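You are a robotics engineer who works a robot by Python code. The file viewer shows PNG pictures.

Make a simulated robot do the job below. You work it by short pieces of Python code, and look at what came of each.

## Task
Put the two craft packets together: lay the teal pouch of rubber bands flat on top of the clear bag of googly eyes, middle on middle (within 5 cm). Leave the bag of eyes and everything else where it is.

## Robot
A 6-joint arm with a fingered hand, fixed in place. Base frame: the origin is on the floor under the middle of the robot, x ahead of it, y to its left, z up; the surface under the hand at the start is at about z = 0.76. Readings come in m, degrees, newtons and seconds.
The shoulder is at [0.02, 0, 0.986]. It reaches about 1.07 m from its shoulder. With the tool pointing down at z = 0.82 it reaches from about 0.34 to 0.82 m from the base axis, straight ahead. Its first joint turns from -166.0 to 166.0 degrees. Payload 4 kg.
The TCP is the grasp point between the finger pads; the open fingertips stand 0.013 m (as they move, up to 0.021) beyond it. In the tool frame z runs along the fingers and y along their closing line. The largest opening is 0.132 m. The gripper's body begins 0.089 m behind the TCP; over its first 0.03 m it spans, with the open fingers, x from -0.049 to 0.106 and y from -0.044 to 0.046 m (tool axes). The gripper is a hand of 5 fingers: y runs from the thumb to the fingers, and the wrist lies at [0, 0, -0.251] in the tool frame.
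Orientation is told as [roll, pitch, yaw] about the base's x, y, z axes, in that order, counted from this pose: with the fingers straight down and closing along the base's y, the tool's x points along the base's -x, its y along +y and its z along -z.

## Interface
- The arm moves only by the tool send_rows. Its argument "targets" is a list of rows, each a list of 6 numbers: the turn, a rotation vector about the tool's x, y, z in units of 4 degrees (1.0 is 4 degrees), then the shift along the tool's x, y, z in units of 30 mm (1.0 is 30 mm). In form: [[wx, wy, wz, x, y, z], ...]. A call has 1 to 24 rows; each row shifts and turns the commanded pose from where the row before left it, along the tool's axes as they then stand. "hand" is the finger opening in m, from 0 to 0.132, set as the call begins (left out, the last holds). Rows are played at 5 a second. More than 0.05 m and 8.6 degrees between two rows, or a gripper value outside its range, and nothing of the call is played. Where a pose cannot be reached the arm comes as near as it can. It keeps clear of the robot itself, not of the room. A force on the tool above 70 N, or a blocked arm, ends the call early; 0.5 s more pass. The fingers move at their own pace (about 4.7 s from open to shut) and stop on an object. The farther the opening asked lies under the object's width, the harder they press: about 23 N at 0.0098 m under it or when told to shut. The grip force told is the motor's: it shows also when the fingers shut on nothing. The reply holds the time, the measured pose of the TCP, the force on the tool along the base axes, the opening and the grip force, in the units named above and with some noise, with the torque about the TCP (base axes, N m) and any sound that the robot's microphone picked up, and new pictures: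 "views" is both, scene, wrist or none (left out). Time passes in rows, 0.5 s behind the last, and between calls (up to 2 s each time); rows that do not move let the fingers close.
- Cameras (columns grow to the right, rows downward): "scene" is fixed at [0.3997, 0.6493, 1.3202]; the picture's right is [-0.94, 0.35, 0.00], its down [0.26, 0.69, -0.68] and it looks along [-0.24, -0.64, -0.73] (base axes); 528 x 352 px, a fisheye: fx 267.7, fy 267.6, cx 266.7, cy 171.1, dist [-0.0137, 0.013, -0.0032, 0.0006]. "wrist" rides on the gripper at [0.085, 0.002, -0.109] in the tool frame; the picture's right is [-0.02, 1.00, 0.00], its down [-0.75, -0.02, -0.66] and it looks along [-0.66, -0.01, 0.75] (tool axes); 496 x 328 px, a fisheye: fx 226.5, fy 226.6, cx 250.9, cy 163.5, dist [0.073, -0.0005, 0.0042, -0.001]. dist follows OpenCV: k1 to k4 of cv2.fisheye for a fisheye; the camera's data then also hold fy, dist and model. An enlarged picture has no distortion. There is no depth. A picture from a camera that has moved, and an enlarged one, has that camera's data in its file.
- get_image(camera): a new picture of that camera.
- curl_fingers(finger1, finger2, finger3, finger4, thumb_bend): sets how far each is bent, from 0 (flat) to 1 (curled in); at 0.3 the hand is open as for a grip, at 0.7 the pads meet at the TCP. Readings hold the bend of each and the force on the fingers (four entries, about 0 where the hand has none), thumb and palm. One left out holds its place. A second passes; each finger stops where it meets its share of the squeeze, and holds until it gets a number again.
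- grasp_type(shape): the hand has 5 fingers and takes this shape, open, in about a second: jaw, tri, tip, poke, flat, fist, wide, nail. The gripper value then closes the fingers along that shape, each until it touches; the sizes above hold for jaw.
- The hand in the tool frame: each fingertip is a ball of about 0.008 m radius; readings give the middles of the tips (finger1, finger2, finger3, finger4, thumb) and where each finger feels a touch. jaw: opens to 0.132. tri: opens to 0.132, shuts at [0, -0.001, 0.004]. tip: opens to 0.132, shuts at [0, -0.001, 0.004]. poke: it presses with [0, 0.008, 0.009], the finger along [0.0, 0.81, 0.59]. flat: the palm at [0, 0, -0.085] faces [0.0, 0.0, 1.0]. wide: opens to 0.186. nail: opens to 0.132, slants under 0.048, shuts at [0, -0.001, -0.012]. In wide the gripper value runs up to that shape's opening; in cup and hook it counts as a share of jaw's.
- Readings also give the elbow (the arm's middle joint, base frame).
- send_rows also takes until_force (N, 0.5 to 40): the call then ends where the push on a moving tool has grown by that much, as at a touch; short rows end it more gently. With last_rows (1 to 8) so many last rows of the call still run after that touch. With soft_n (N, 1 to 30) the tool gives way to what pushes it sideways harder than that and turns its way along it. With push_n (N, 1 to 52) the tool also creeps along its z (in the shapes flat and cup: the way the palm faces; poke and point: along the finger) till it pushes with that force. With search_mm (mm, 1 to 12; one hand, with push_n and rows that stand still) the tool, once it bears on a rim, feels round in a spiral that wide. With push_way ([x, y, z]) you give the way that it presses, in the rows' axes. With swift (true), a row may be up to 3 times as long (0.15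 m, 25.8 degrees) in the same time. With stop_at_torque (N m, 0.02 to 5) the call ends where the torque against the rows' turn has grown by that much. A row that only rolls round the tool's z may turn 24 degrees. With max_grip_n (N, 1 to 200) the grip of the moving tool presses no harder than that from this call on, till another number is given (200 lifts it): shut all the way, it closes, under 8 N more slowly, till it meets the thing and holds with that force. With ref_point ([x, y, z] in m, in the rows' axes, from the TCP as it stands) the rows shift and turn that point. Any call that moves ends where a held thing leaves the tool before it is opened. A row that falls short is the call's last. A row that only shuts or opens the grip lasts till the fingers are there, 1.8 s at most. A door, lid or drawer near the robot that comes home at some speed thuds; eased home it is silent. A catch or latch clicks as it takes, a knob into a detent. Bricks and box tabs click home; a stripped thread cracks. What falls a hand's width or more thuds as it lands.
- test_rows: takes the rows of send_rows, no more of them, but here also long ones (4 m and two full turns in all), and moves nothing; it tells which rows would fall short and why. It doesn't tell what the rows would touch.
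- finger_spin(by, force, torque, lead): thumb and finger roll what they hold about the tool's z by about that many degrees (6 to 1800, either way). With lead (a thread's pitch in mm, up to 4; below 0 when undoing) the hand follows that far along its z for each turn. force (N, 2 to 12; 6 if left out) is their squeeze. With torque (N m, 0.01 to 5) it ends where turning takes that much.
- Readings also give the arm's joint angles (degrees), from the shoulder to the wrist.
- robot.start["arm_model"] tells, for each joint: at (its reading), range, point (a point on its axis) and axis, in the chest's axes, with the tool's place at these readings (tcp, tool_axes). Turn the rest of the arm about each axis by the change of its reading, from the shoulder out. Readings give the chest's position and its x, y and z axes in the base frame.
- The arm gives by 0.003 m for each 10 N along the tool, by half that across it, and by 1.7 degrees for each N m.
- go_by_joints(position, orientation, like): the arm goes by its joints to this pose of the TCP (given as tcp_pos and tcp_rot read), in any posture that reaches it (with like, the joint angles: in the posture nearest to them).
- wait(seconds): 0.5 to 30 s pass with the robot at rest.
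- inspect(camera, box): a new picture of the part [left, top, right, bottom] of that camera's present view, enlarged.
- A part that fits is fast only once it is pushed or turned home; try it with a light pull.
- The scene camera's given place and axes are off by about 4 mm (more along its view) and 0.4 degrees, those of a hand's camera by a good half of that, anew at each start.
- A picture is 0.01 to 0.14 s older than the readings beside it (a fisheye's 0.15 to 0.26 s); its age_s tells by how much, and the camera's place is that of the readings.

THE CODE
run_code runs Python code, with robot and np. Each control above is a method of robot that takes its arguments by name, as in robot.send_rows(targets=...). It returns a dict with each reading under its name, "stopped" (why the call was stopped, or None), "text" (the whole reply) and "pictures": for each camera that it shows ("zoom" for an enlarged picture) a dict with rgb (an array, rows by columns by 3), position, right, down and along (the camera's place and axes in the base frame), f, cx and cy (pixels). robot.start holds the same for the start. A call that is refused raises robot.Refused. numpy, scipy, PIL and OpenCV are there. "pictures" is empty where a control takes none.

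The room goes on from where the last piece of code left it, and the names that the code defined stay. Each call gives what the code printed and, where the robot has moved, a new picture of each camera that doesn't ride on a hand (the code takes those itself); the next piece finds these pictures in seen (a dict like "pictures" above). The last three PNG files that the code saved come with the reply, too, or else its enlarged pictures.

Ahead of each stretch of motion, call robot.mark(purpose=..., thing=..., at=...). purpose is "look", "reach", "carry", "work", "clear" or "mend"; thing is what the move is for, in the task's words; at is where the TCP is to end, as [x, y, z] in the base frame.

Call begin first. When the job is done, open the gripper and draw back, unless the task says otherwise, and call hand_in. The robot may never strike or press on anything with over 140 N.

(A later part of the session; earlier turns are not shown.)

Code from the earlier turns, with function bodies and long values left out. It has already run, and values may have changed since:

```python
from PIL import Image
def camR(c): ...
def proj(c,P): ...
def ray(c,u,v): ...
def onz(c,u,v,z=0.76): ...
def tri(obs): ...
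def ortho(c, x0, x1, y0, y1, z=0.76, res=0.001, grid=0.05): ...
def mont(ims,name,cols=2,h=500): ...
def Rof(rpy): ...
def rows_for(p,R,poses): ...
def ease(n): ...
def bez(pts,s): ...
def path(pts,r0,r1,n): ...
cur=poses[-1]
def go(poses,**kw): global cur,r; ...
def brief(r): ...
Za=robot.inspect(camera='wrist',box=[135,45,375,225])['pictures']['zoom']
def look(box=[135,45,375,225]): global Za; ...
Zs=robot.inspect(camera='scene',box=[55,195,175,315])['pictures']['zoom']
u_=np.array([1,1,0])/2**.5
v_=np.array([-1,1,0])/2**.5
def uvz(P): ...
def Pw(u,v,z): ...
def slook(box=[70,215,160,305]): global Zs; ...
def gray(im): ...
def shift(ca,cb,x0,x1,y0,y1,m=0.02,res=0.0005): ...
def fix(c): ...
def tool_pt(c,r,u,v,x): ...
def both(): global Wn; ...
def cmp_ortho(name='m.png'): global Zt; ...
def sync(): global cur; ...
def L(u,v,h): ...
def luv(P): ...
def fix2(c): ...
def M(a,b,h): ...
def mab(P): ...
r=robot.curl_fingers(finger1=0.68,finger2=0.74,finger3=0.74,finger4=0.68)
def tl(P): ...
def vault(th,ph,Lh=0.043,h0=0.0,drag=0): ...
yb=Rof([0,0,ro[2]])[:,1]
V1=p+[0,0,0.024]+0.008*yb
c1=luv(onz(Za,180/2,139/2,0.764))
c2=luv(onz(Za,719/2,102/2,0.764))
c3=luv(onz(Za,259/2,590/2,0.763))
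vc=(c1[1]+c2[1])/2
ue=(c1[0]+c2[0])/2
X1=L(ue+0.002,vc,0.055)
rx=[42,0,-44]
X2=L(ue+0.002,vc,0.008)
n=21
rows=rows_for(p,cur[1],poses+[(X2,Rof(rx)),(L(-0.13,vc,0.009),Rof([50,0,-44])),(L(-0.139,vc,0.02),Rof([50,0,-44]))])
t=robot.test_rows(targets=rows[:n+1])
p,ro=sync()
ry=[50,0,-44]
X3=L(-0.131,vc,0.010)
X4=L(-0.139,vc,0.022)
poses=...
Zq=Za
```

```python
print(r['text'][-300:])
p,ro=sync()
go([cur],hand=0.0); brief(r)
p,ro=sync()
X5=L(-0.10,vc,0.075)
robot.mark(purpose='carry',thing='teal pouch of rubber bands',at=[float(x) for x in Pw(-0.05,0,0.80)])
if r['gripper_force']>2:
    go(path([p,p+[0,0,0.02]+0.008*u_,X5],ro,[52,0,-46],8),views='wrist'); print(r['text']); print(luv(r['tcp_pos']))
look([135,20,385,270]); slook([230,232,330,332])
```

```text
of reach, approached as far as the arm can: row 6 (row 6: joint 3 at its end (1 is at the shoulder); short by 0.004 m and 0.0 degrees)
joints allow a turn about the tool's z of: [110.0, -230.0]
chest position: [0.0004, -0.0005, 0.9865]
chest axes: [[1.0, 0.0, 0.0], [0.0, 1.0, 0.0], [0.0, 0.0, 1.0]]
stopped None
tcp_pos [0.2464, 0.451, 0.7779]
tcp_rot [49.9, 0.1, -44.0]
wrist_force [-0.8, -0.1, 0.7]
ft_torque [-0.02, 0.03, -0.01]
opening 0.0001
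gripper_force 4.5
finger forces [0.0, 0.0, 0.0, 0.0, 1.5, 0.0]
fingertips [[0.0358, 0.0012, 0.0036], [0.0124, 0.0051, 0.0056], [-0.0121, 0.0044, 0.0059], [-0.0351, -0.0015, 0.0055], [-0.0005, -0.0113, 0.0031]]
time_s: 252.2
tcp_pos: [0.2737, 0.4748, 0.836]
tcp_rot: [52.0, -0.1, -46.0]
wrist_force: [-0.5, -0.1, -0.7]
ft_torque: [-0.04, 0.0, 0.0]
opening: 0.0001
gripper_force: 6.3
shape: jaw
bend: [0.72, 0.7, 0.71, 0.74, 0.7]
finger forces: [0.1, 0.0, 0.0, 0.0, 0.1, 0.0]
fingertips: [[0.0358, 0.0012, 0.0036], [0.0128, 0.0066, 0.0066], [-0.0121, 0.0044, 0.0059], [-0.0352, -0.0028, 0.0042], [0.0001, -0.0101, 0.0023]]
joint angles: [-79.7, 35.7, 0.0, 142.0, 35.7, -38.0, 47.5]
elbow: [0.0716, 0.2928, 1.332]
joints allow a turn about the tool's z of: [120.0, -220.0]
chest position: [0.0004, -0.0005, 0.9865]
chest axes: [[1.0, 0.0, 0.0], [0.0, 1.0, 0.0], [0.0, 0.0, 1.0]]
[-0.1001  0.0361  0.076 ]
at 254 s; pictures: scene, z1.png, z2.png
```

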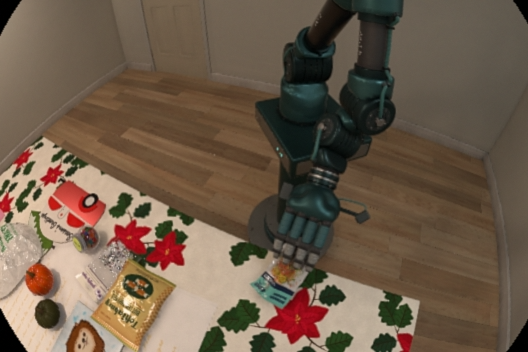

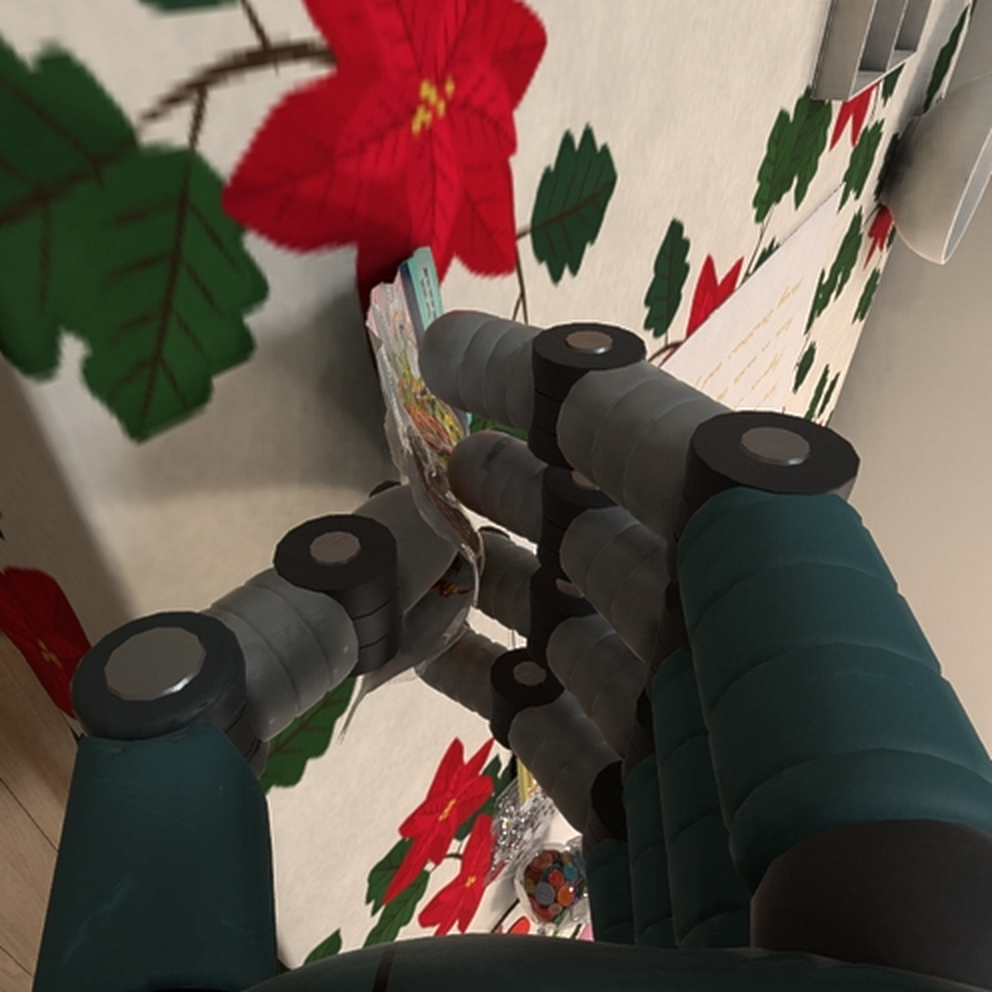

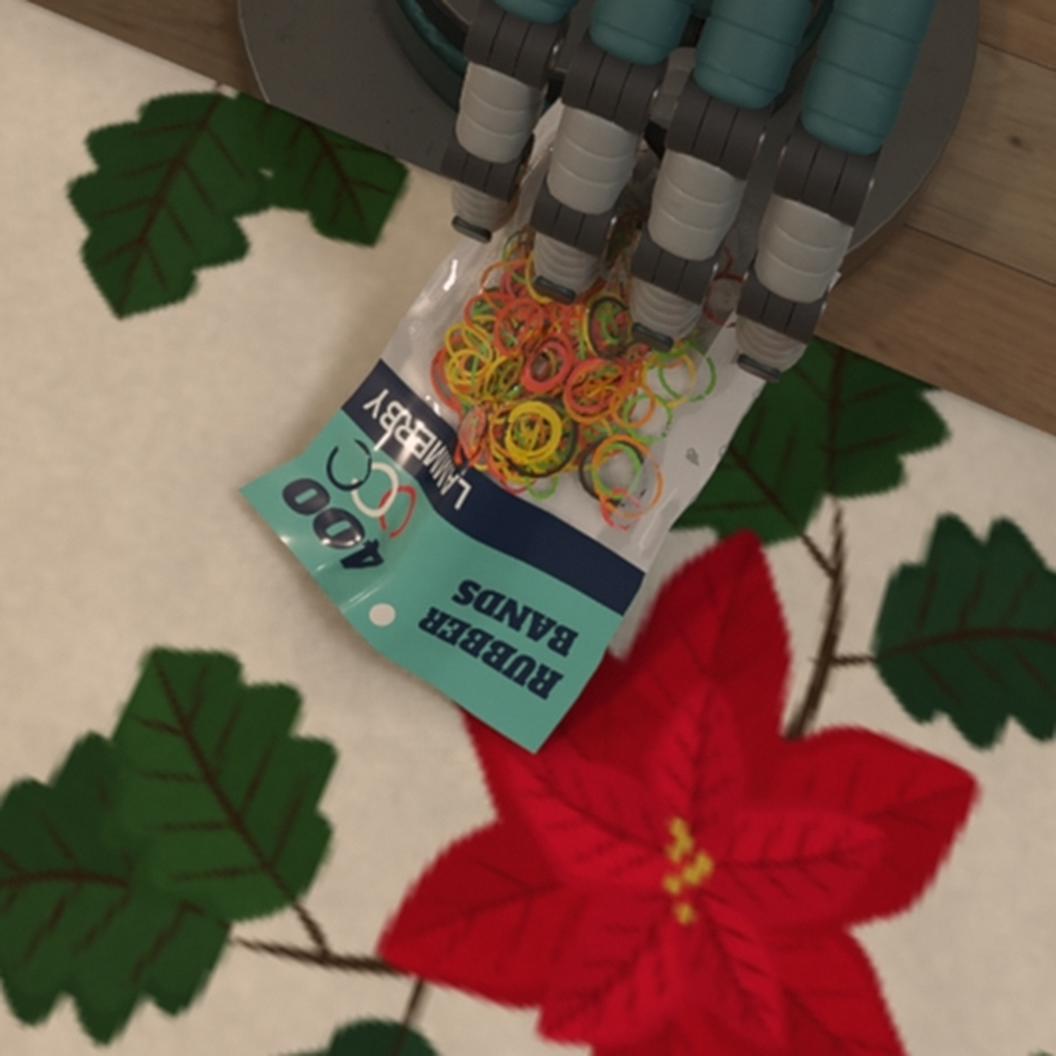

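```python
p,ro=sync(); rz=[58,0,-39]
Y1=Pw(-0.040,-0.009,0.862)
poses=path([p,L(0.02,vc-0.02,0.17),Y1+0.08*v_+[0,0,0.06],Y1],ro,rz,24)
t=robot.test_rows(targets=rows_for(p,cur[1],poses)); print(t['text'][:200])
if 'every row is in reach' in t['text']:
    robot.mark(purpose='carry',thing='teal pouch of rubber bands',at=[float(x) for x in Pw(-0.042,-0.009,0.805)])
    go(poses,views='wrist'); print(r['text']); print(uvz(r['tcp_pos']))
    Wn=r['pictures']['wrist']
    Image.fromarray(Wn['rgb']).resize((1488,984),Image.LANCZOS).save('w1.png')
    look([135,20,385,270]); slook([60,215,160,315])
```

```text
every row is in reach
fingertips at the last pose, as now bent (base frame): [[0.641, 0.333, 0.863], [0.661, 0.322, 0.866], [0.68, 0.306, 0.865], [0.694, 0.287, 0.859], [0.664, 0.306, 0.855]]
time_s: 261.3
tcp_pos: [0.6656, 0.3073, 0.8642]
tcp_rot: [58.3, 0.0, -39.3]
wrist_force: [0.5, -0.6, -0.1]
ft_torque: [0.01, 0.02, 0.02]
opening: 0.0001
gripper_force: 6.0
shape: jaw
bend: [0.72, 0.7, 0.71, 0.74, 0.71]
finger forces: [0.0, 0.0, 0.0, 0.1, 0.1, 0.0]
fingertips: [[0.0358, 0.0012, 0.0036], [0.0117, 0.0069, 0.006], [-0.0121, 0.0044, 0.0059], [-0.0352, -0.0028, 0.0042], [0.0003, -0.009, 0.002]]
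joint angles: [-10.1, 43.8, 0.0, 110.6, -36.3, -20.7, -38.8]
elbow: [0.3583, 0.0637, 1.2872]
joints allow a turn about the tool's z of: [210.0, -130.0]
chest position: [0.0004, -0.0005, 0.9865]
chest axes: [[1.0, 0.0, 0.0], [0.0, 1.0, 0.0], [0.0, 0.0, 1.0]]
[-0.0411 -0.0094  0.1042]
at 263 s; pictures: scene, w1.png, z1.png, z2.png
```

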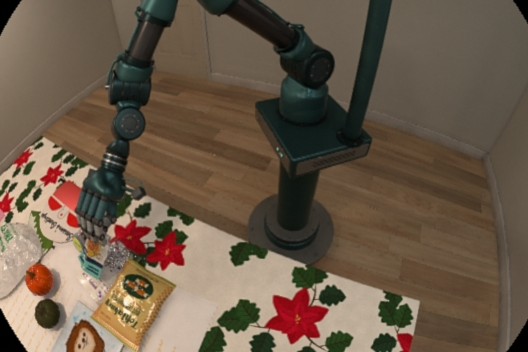

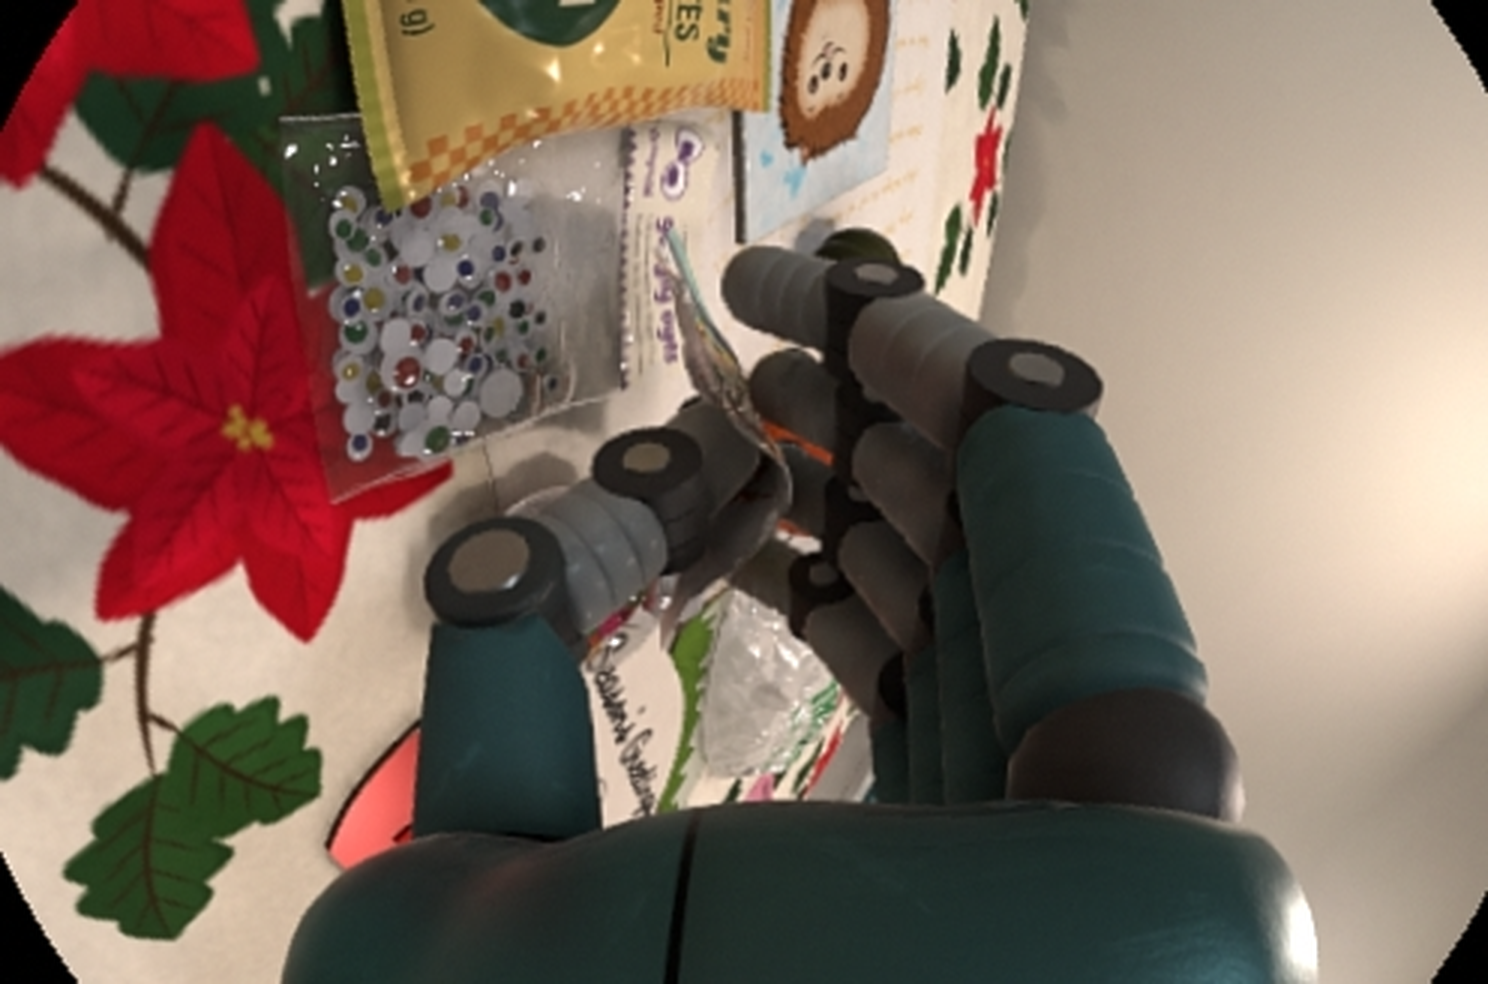

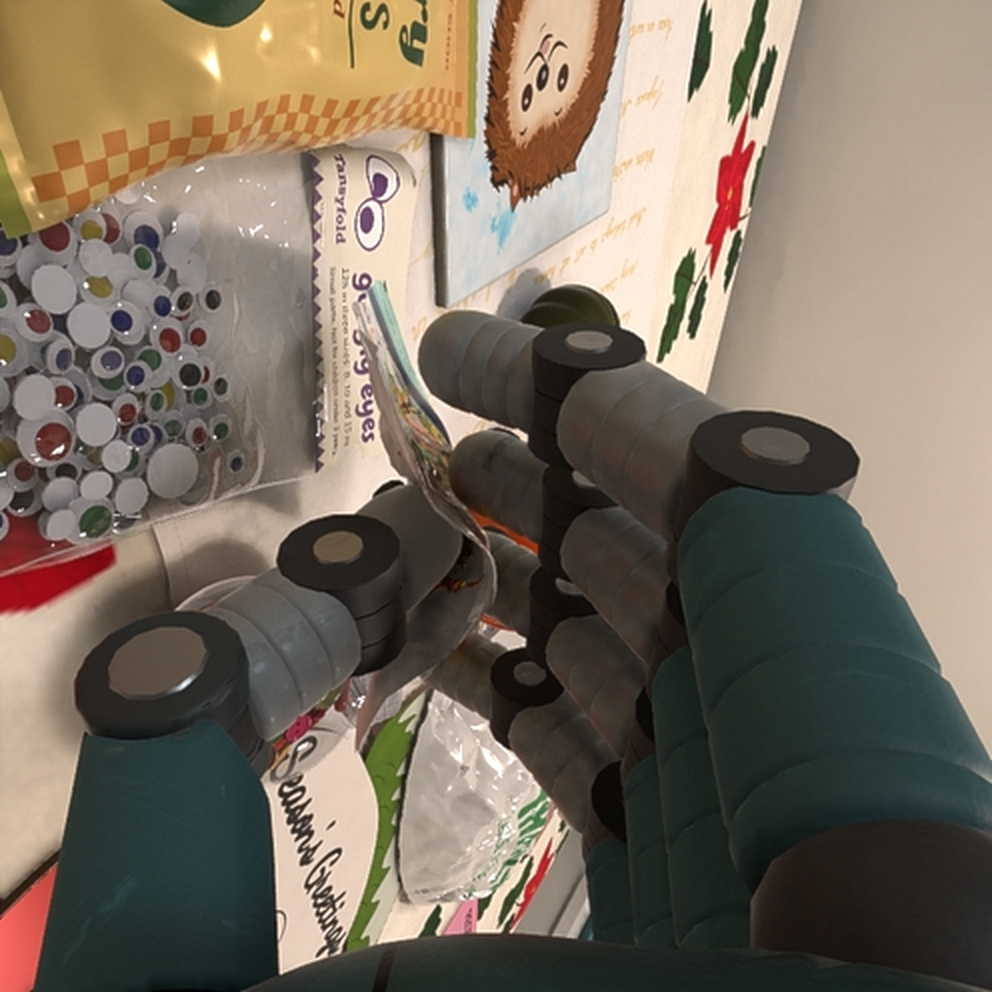

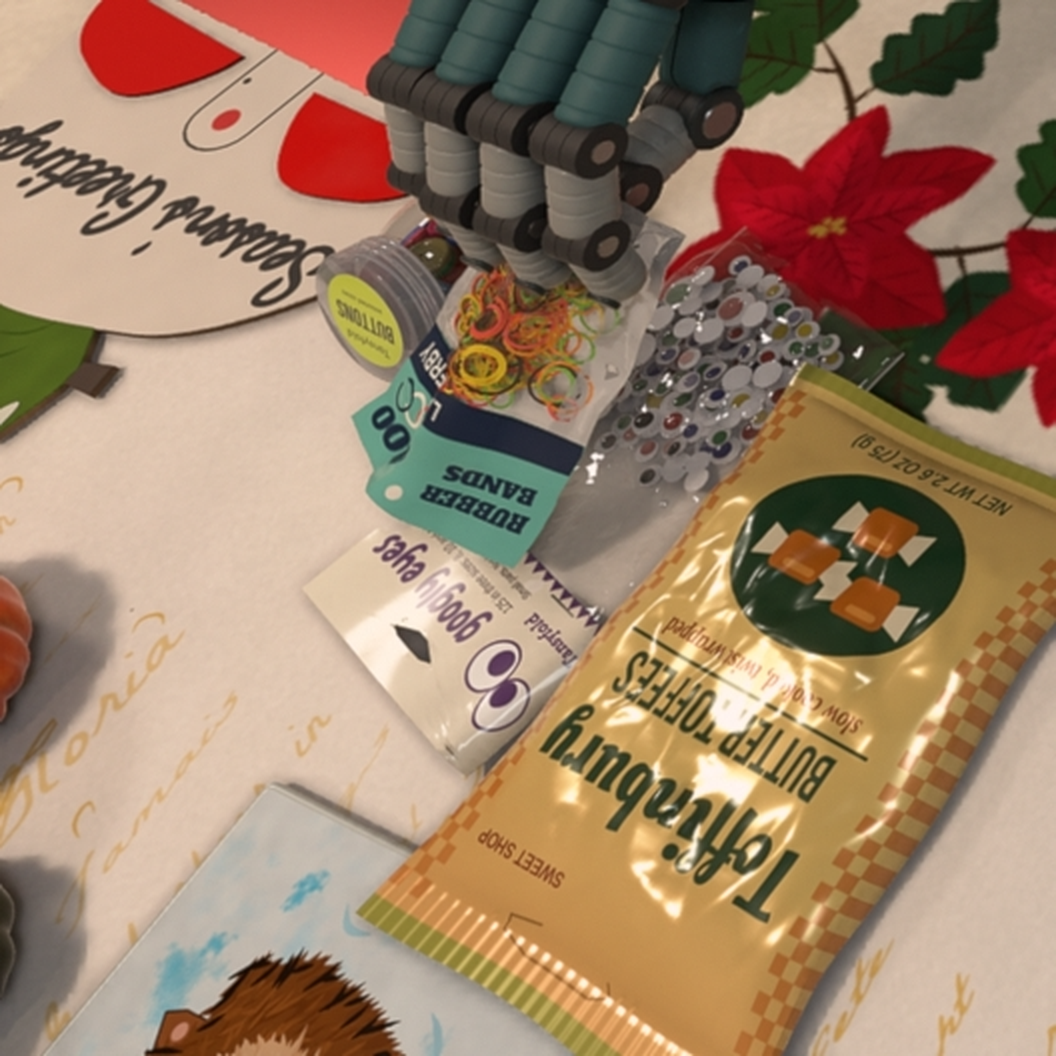

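```python
P,e=tri([(Za,383/2,281/2),(fix(Zs),519/2,566/2)]); print('hdr A',uvz(P),e)
P,e=tri([(Wn,385/3,210/3),(fix(Zs),804/2,362/2)]); print('toffee corner',uvz(P),e); vt=uvz(P)[1]
EC=[uvz(onz(fix(Zs),a/2,b/2,0.762)) for a,b in [(745,229),(905,352),(466,774),(303,587)]]; print(EC,np.mean(EC,0))
vy=float(np.clip(vt-0.046,-0.016,-0.006)); print(vy)
p,ro=sync(); rw=[66,0,-38]
Y2=Pw(-0.043,vy,0.808)
poses=path([p,Y2],ro,rw,9)
t=robot.test_rows(targets=rows_for(p,cur[1],poses)); print(t['text'][:200])
if 'every row is in reach' in t['text']:
    robot.mark(purpose='carry',thing='teal pouch of rubber bands',at=[float(x) for x in Y2])
    go(poses,views='wrist'); brief(r); print(uvz(r['tcp_pos']))
    Wn=r['pictures']['wrist']
    Image.fromarray(Wn['rgb']).resize((1488,984),Image.LANCZOS).save('w1.png')
    slook([60,215,160,315])
```

```text
hdr A [0.0387 0.0117 0.0281] [0.0031, 0.0031]
toffee corner [-0.0544  0.0318  0.0062] [0.0005, 0.0005]
[array([-0.086 , -0.0352,  0.002 ]), array([-0.074 ,  0.0614,  0.002 ]), array([0.0885, 0.0352, 0.002 ]), array([ 0.0742, -0.0664,  0.002 ])] [ 0.000675 -0.00125   0.002   ]
-0.014199999999999997
every row is in reach
fingertips at the last pose, as now bent (base frame): [[0.643, 0.328, 0.808], [0.664, 0.317, 0.811], [0.682, 0.301, 0.81], [0.697, 0.283, 0.803], [0.666, 0.301, 0.799]]
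stopped None
tcp_pos [0.6687, 0.3015, 0.8074]
tcp_rot [65.7, 0.1, -37.8]
wrist_force [-0.7, -0.2, 0.8]
ft_torque [0.0, 0.01, 0.0]
opening 0.0001
gripper_force 5.8
finger forces [0.1, 0.0, 0.0, 0.0, 0.1, 0.0]
fingertips [[0.0358, 0.0012, 0.0036], [0.0114, 0.0068, 0.0069], [-0.012, 0.0064, 0.0071], [-0.0352, -0.0028, 0.0042], [-0.0002, -0.0084, 0.0019]]
[-0.043  -0.0157  0.0474]
at 269 s; pictures: scene, w1.png, z2.png
```

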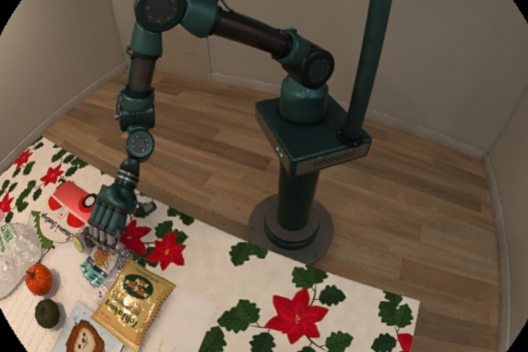

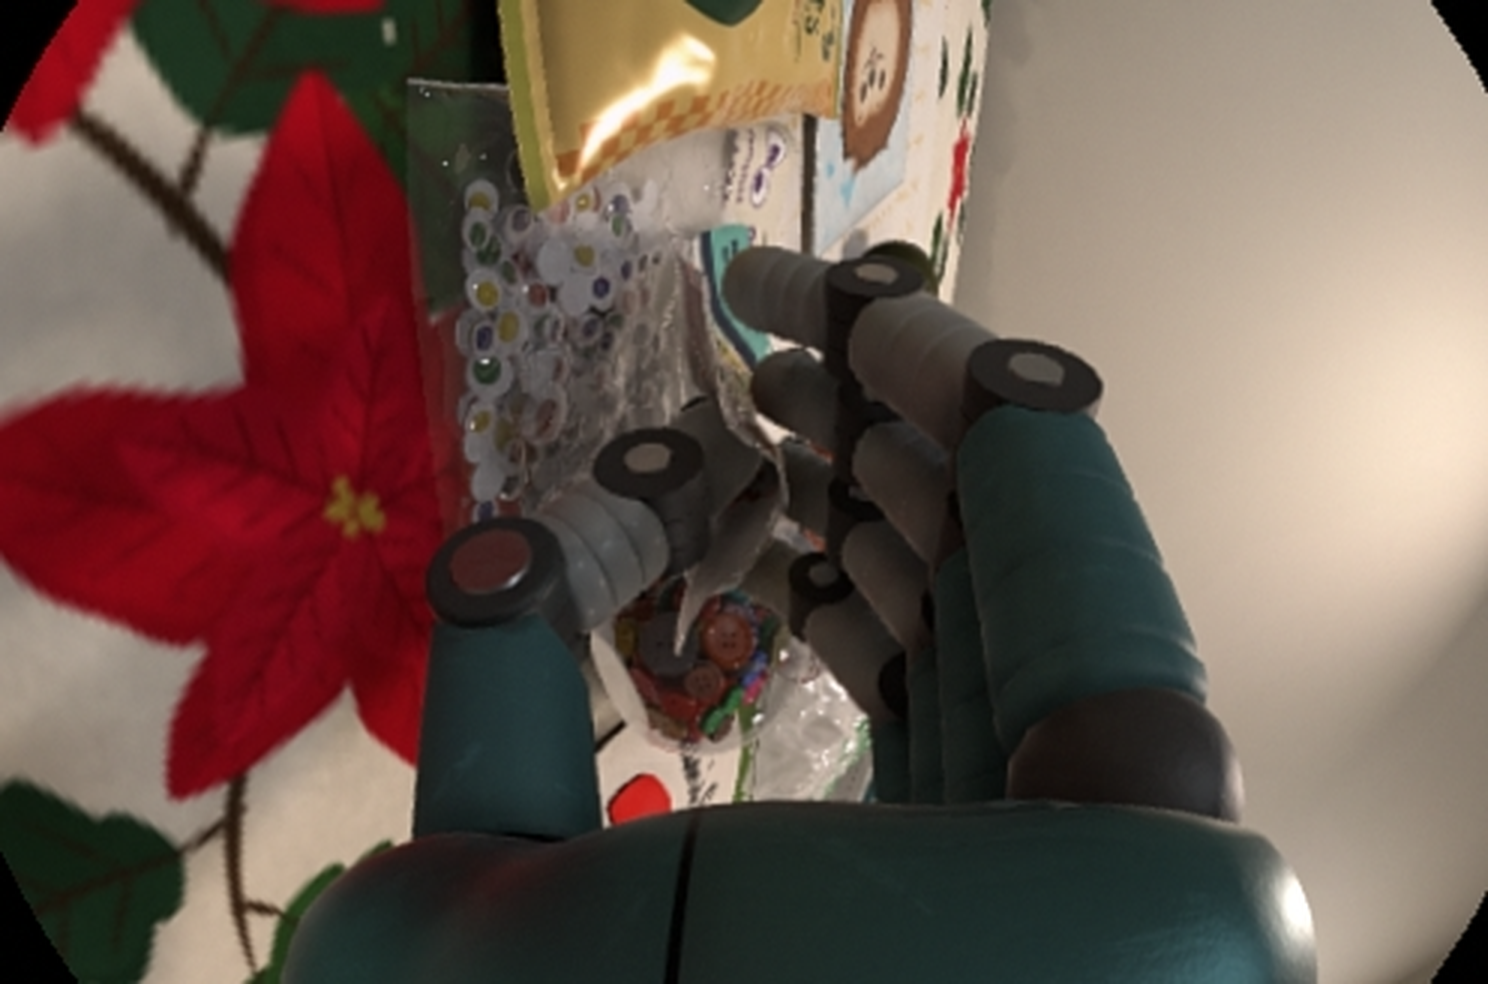

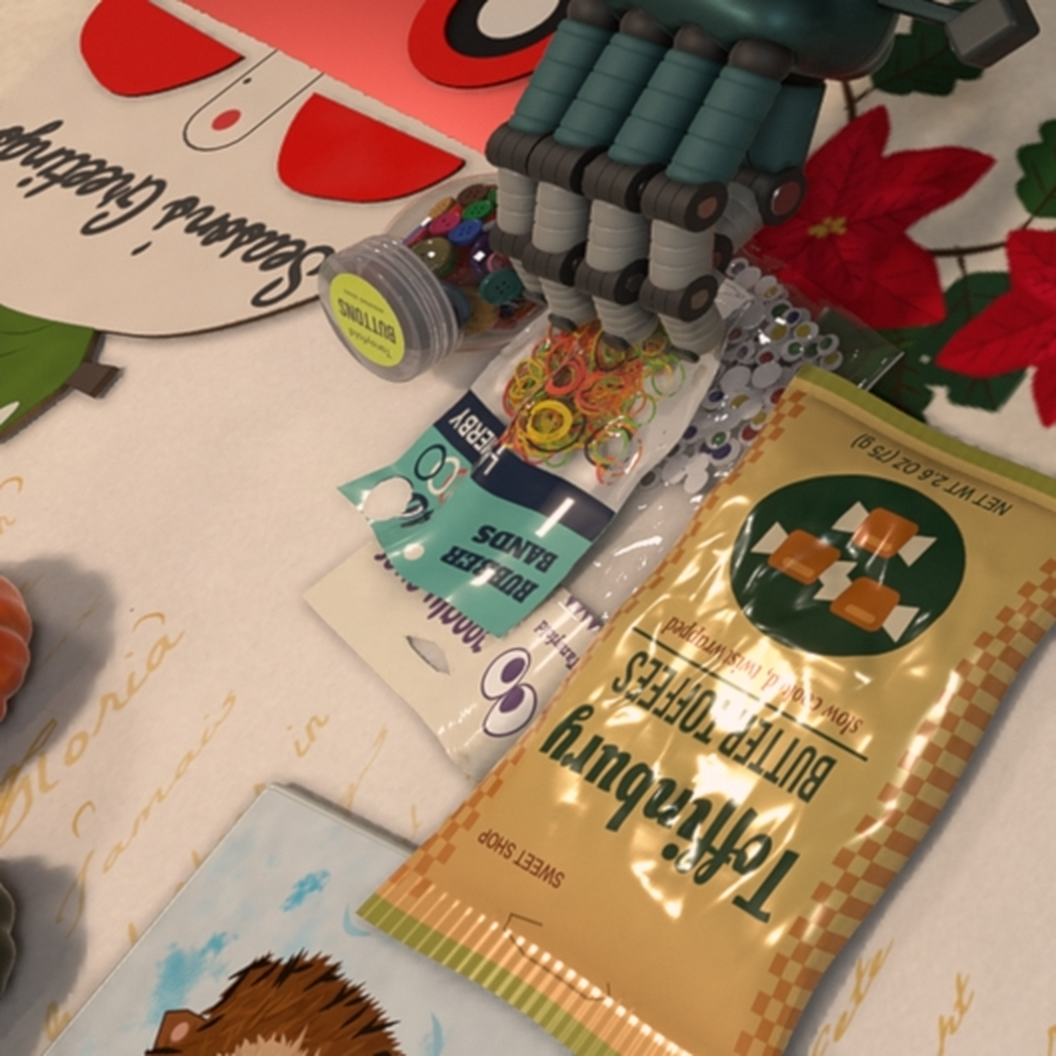

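```python
p,ro=sync(); rw2=[66,0,-31]
Y3=Pw(-0.043,-0.011,0.808)
robot.mark(purpose='carry',thing='teal pouch of rubber bands',at=[float(x) for x in Y3])
go(path([p,Y3],ro,rw2,4))
def thumb_pose(u,h,ph,yw,ty):
    R=Rof([ph,0,yw]); return (Pw(u,-0.011,0.76+h)-R@np.array([0,ty,0.003]),R)
poses=[]; n=14
for i in range(1,n+1):
    t=i/n; s=t*t*(3-2*t); s2=max(0,(i-3)/(n-3)); s2=s2*s2*(3-2*s2)
    ty=-0.009-0.024*min(1,max(0,(i-1)/9))
    poses.append(thumb_pose(-0.044-0.040*s2,0.0385-0.008*s,66-44*s2,-31-9*s2,ty))
t=robot.test_rows(targets=rows_for(np.array(cur[0]),cur[1],poses)); print(t['text'][:200])
if 'every row is in reach' in t['text']:
    robot.mark(purpose='clear',thing='teal pouch of rubber bands',at=[float(x) for x in poses[-1][0]])
    go(poses,hand=0.045,views='wrist'); brief(r); print(uvz(r['tcp_pos']))
    Wn=robot.get_image(camera='wrist')['pictures']['wrist']
    Image.fromarray(Wn['rgb']).resize((1488,984),Image.LANCZOS).save('w1.png')
    slook([60,215,160,315])
```

```text
every row is in reach
fingertips at the last pose, as now bent (base frame): [[0.63, 0.324, 0.803], [0.651, 0.314, 0.802], [0.669, 0.299, 0.802], [0.68, 0.276, 0.801], [0.65, 0.294, 0.801]]
stopped None
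tcp_pos [0.6537, 0.3003, 0.8058]
tcp_rot [22.4, -0.2, -39.8]
wrist_force [-0.5, 0.5, -0.4]
ft_torque [0.01, 0.02, -0.02]
opening 0.0454
gripper_force 0.0
finger forces [0.1, 0.1, 0.1, 0.0, 0.0, 0.1]
fingertips [[0.0348, 0.03, 0.0049], [0.0112, 0.0303, 0.0048], [-0.0119, 0.0304, 0.0049], [-0.0361, 0.0293, 0.0058], [0.0004, -0.0333, 0.0028]]
[-0.0544 -0.0059  0.0458]
at 276 s; pictures: scene, w1.png, z2.png
```

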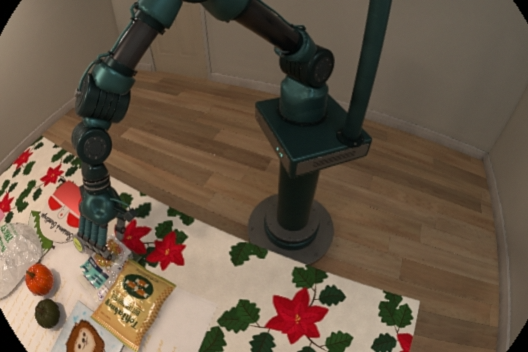

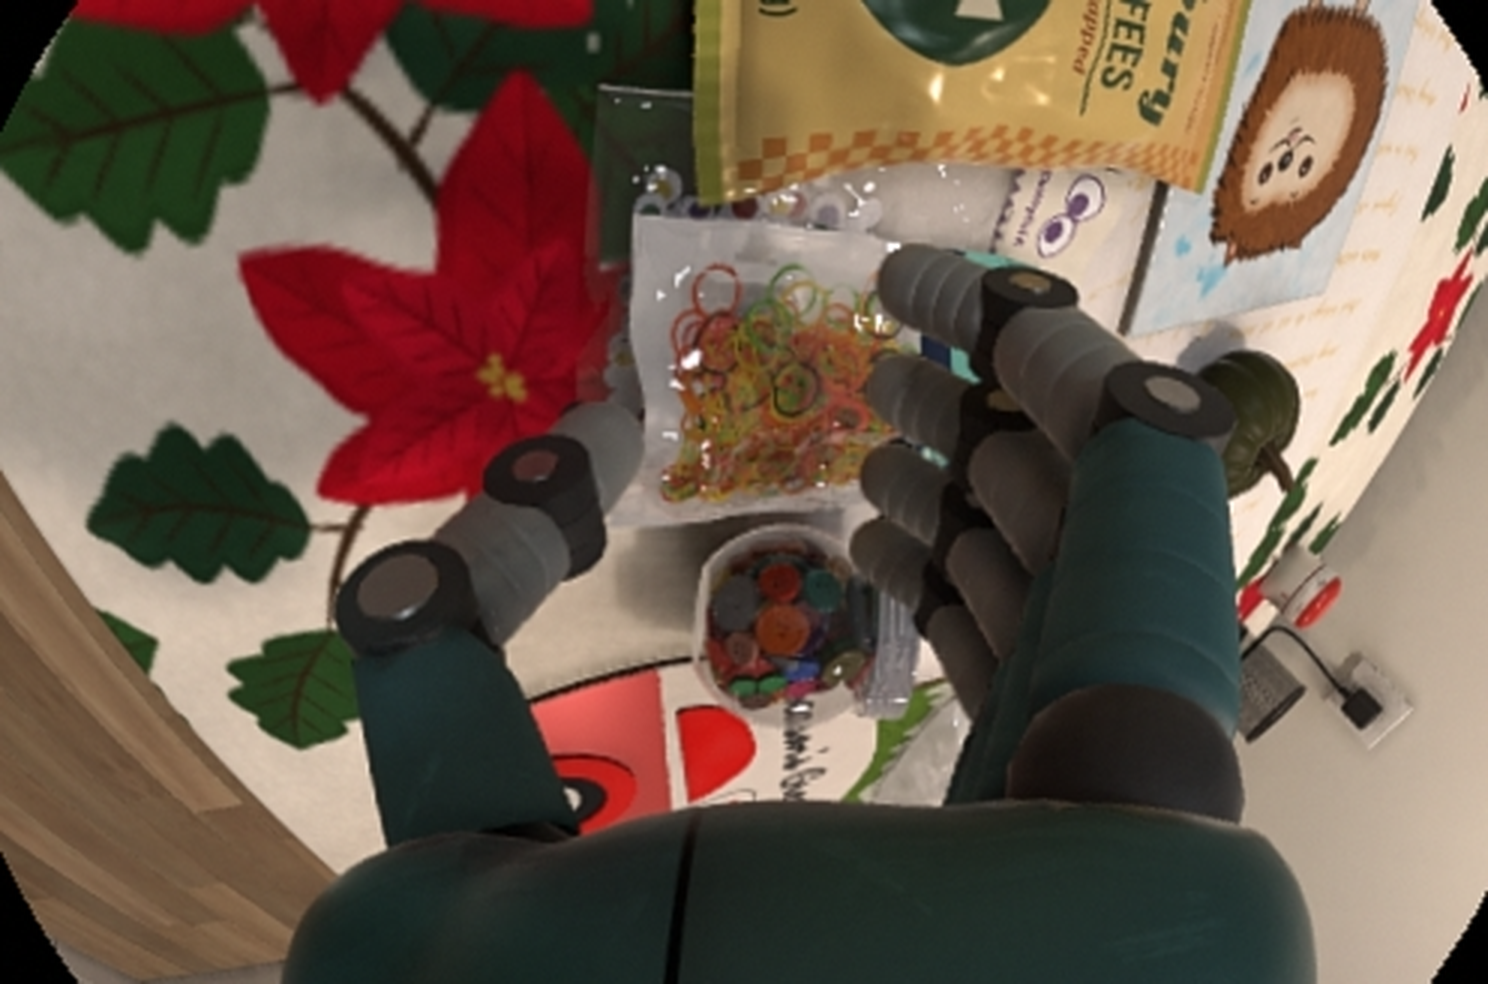

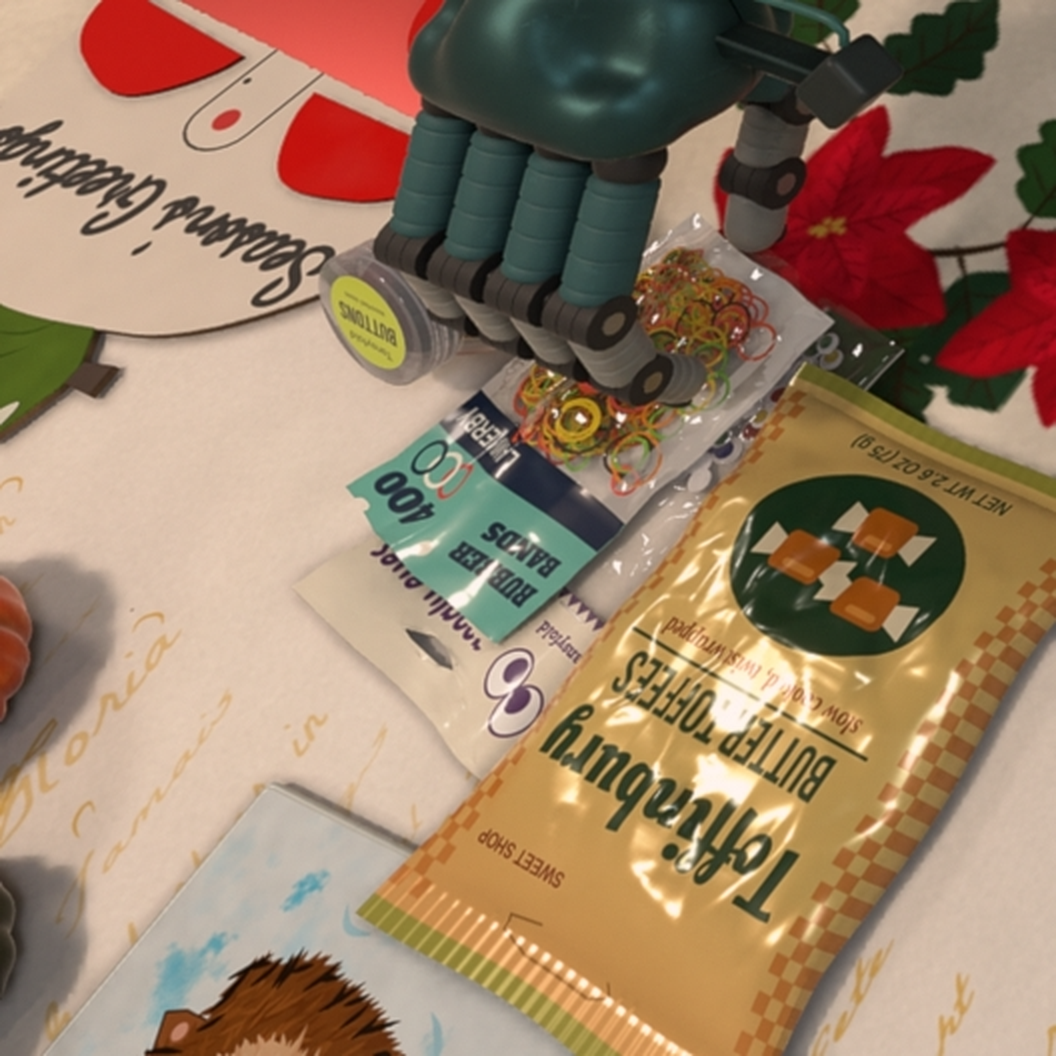

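```python
p,ro=sync()
Y4=p-0.022*u_+[0,0,0.002]
robot.mark(purpose='clear',thing='teal pouch of rubber bands',at=[float(x) for x in Y4])
go(path([p,Y4],ro,[14,0,-40],6),hand=0.06); brief(r); print(uvz(r['tcp_pos']))
Wn=robot.get_image(camera='wrist')['pictures']['wrist']
Image.fromarray(Wn['rgb']).resize((1488,984),Image.LANCZOS).save('w1.png')
look([215,50,385,200]); slook([60,215,160,315])
```

```text
stopped None
tcp_pos [0.6382, 0.2833, 0.8076]
tcp_rot [14.1, 0.2, -40.2]
wrist_force [-1.0, 0.6, -0.1]
ft_torque [0.0, 0.01, -0.03]
opening 0.0592
gripper_force 0.1
finger forces [0.1, 0.1, 0.1, 0.0, 0.0, 0.0]
fingertips [[0.0346, 0.038, 0.0045], [0.0122, 0.0372, 0.0051], [-0.0124, 0.0367, 0.0049], [-0.0351, 0.0385, 0.0059], [-0.0002, -0.0401, 0.0034]]
[-0.0774 -0.007   0.0476]
at 280 s; pictures: scene, w1.png, z1.png, z2.png
```

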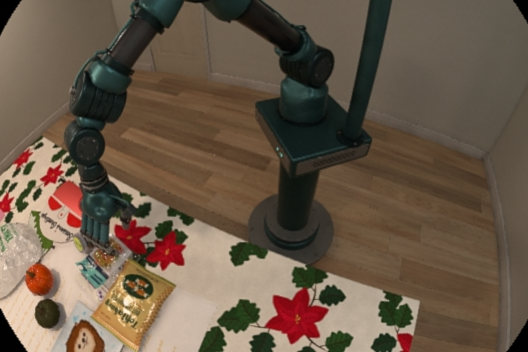

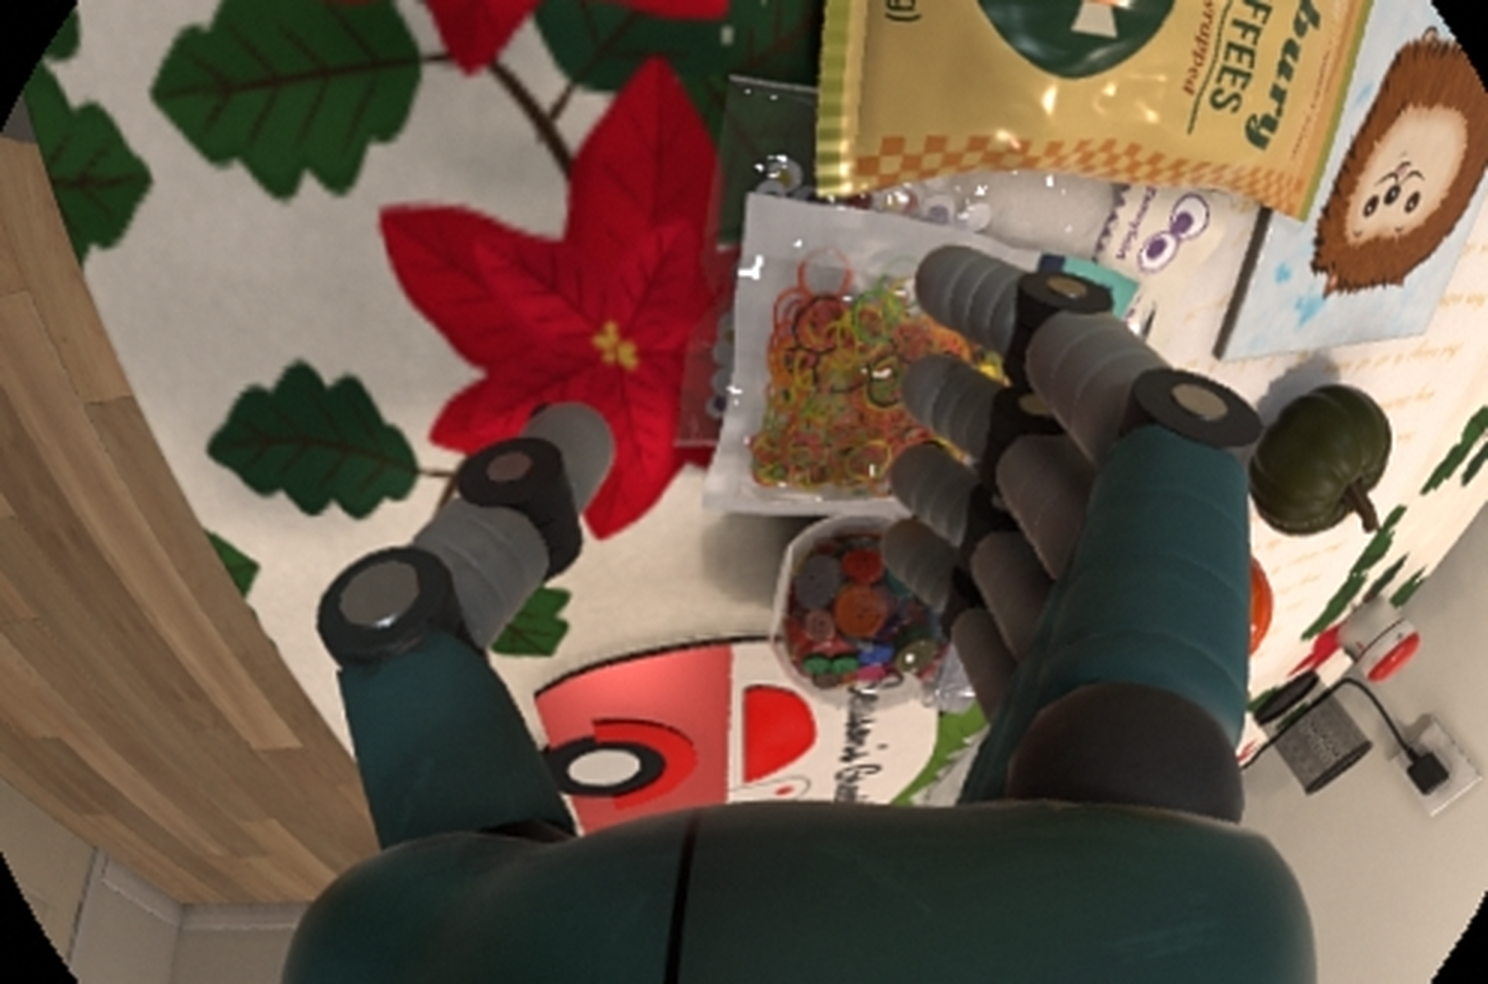

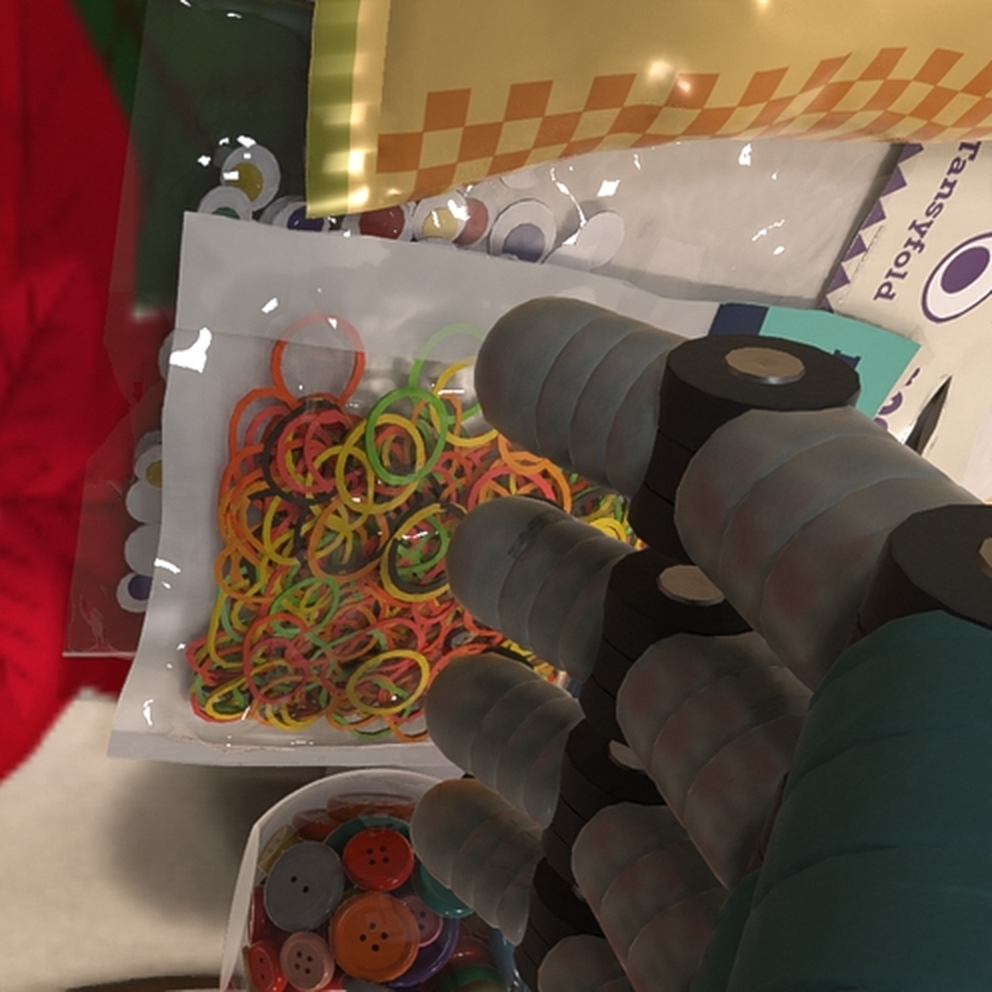

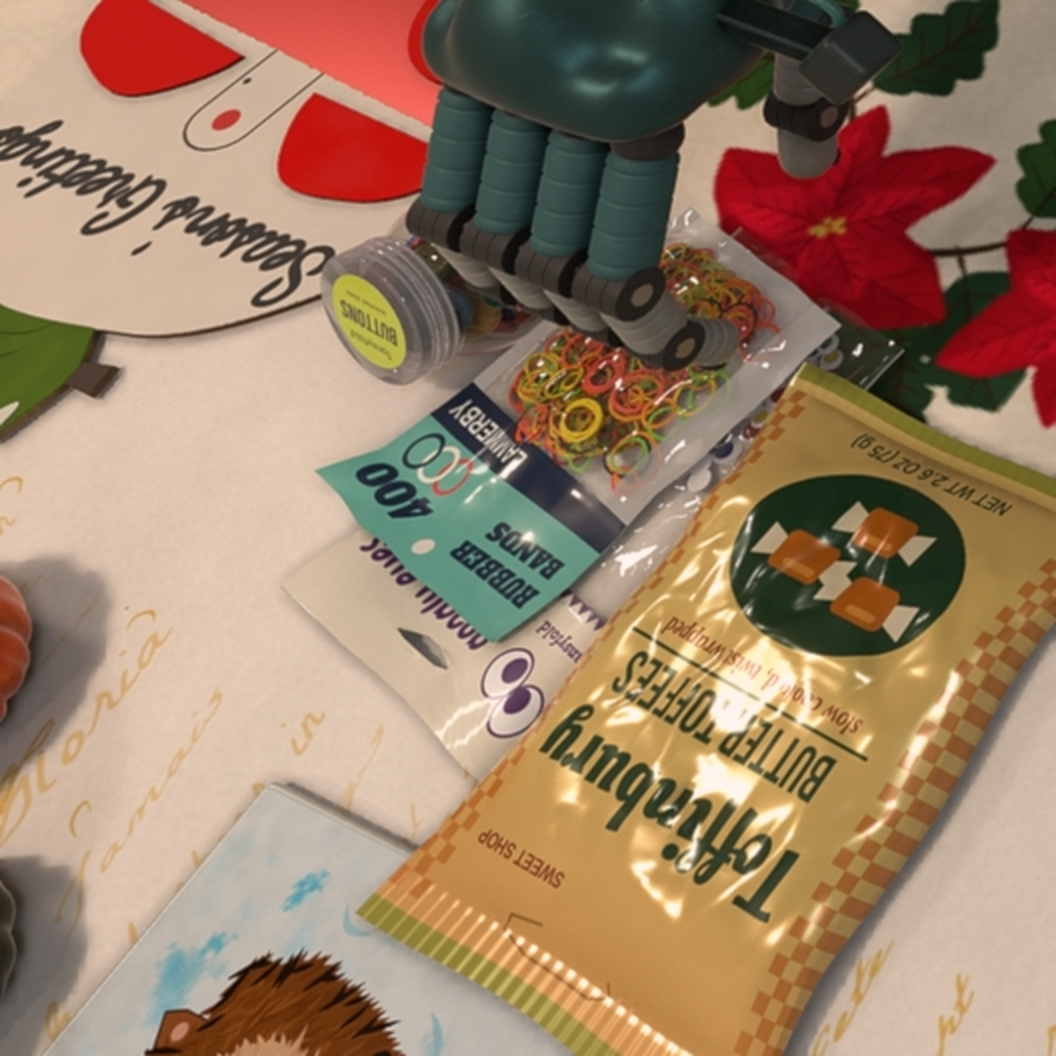

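```python
p,ro=sync()
Y5=Pw(-0.17,0.0,0.94)
robot.mark(purpose='clear',thing='teal pouch of rubber bands',at=[float(x) for x in Y5])
go(path([p,p-0.04*u_+0.01*v_+[0,0,0.07],Y5],ro,[10,0,-35],12),hand=0.132,max_grip_n=200); brief(r)
Wn=robot.get_image(camera='wrist')['pictures']['wrist']
q=proj(Wn,Pw(0,-0.01,0.77)); print(q)
look([int(q[0]-70),max(0,int(q[1]-65)),min(496,int(q[0]+70)),int(q[1]+65)]); slook([60,222,150,312]); cmp_ortho()
```

```text
stopped None
tcp_pos [0.5684, 0.2239, 0.9405]
tcp_rot [9.9, -0.3, -35.4]
wrist_force [0.3, -0.3, -0.3]
ft_torque [-0.01, 0.02, 0.03]
opening 0.1321
gripper_force 0.1
finger forces [0.0, 0.0, 0.0, 0.1, 0.0, 0.0]
fingertips [[0.0345, 0.0736, 0.0051], [0.0125, 0.0739, 0.0055], [-0.0128, 0.0735, 0.0044], [-0.0348, 0.0743, 0.0051], [0.0, -0.0773, 0.003]]
[342.00342476  88.1935395 ]
at 285 s; pictures: scene, z1.png, z2.png, m.png
```

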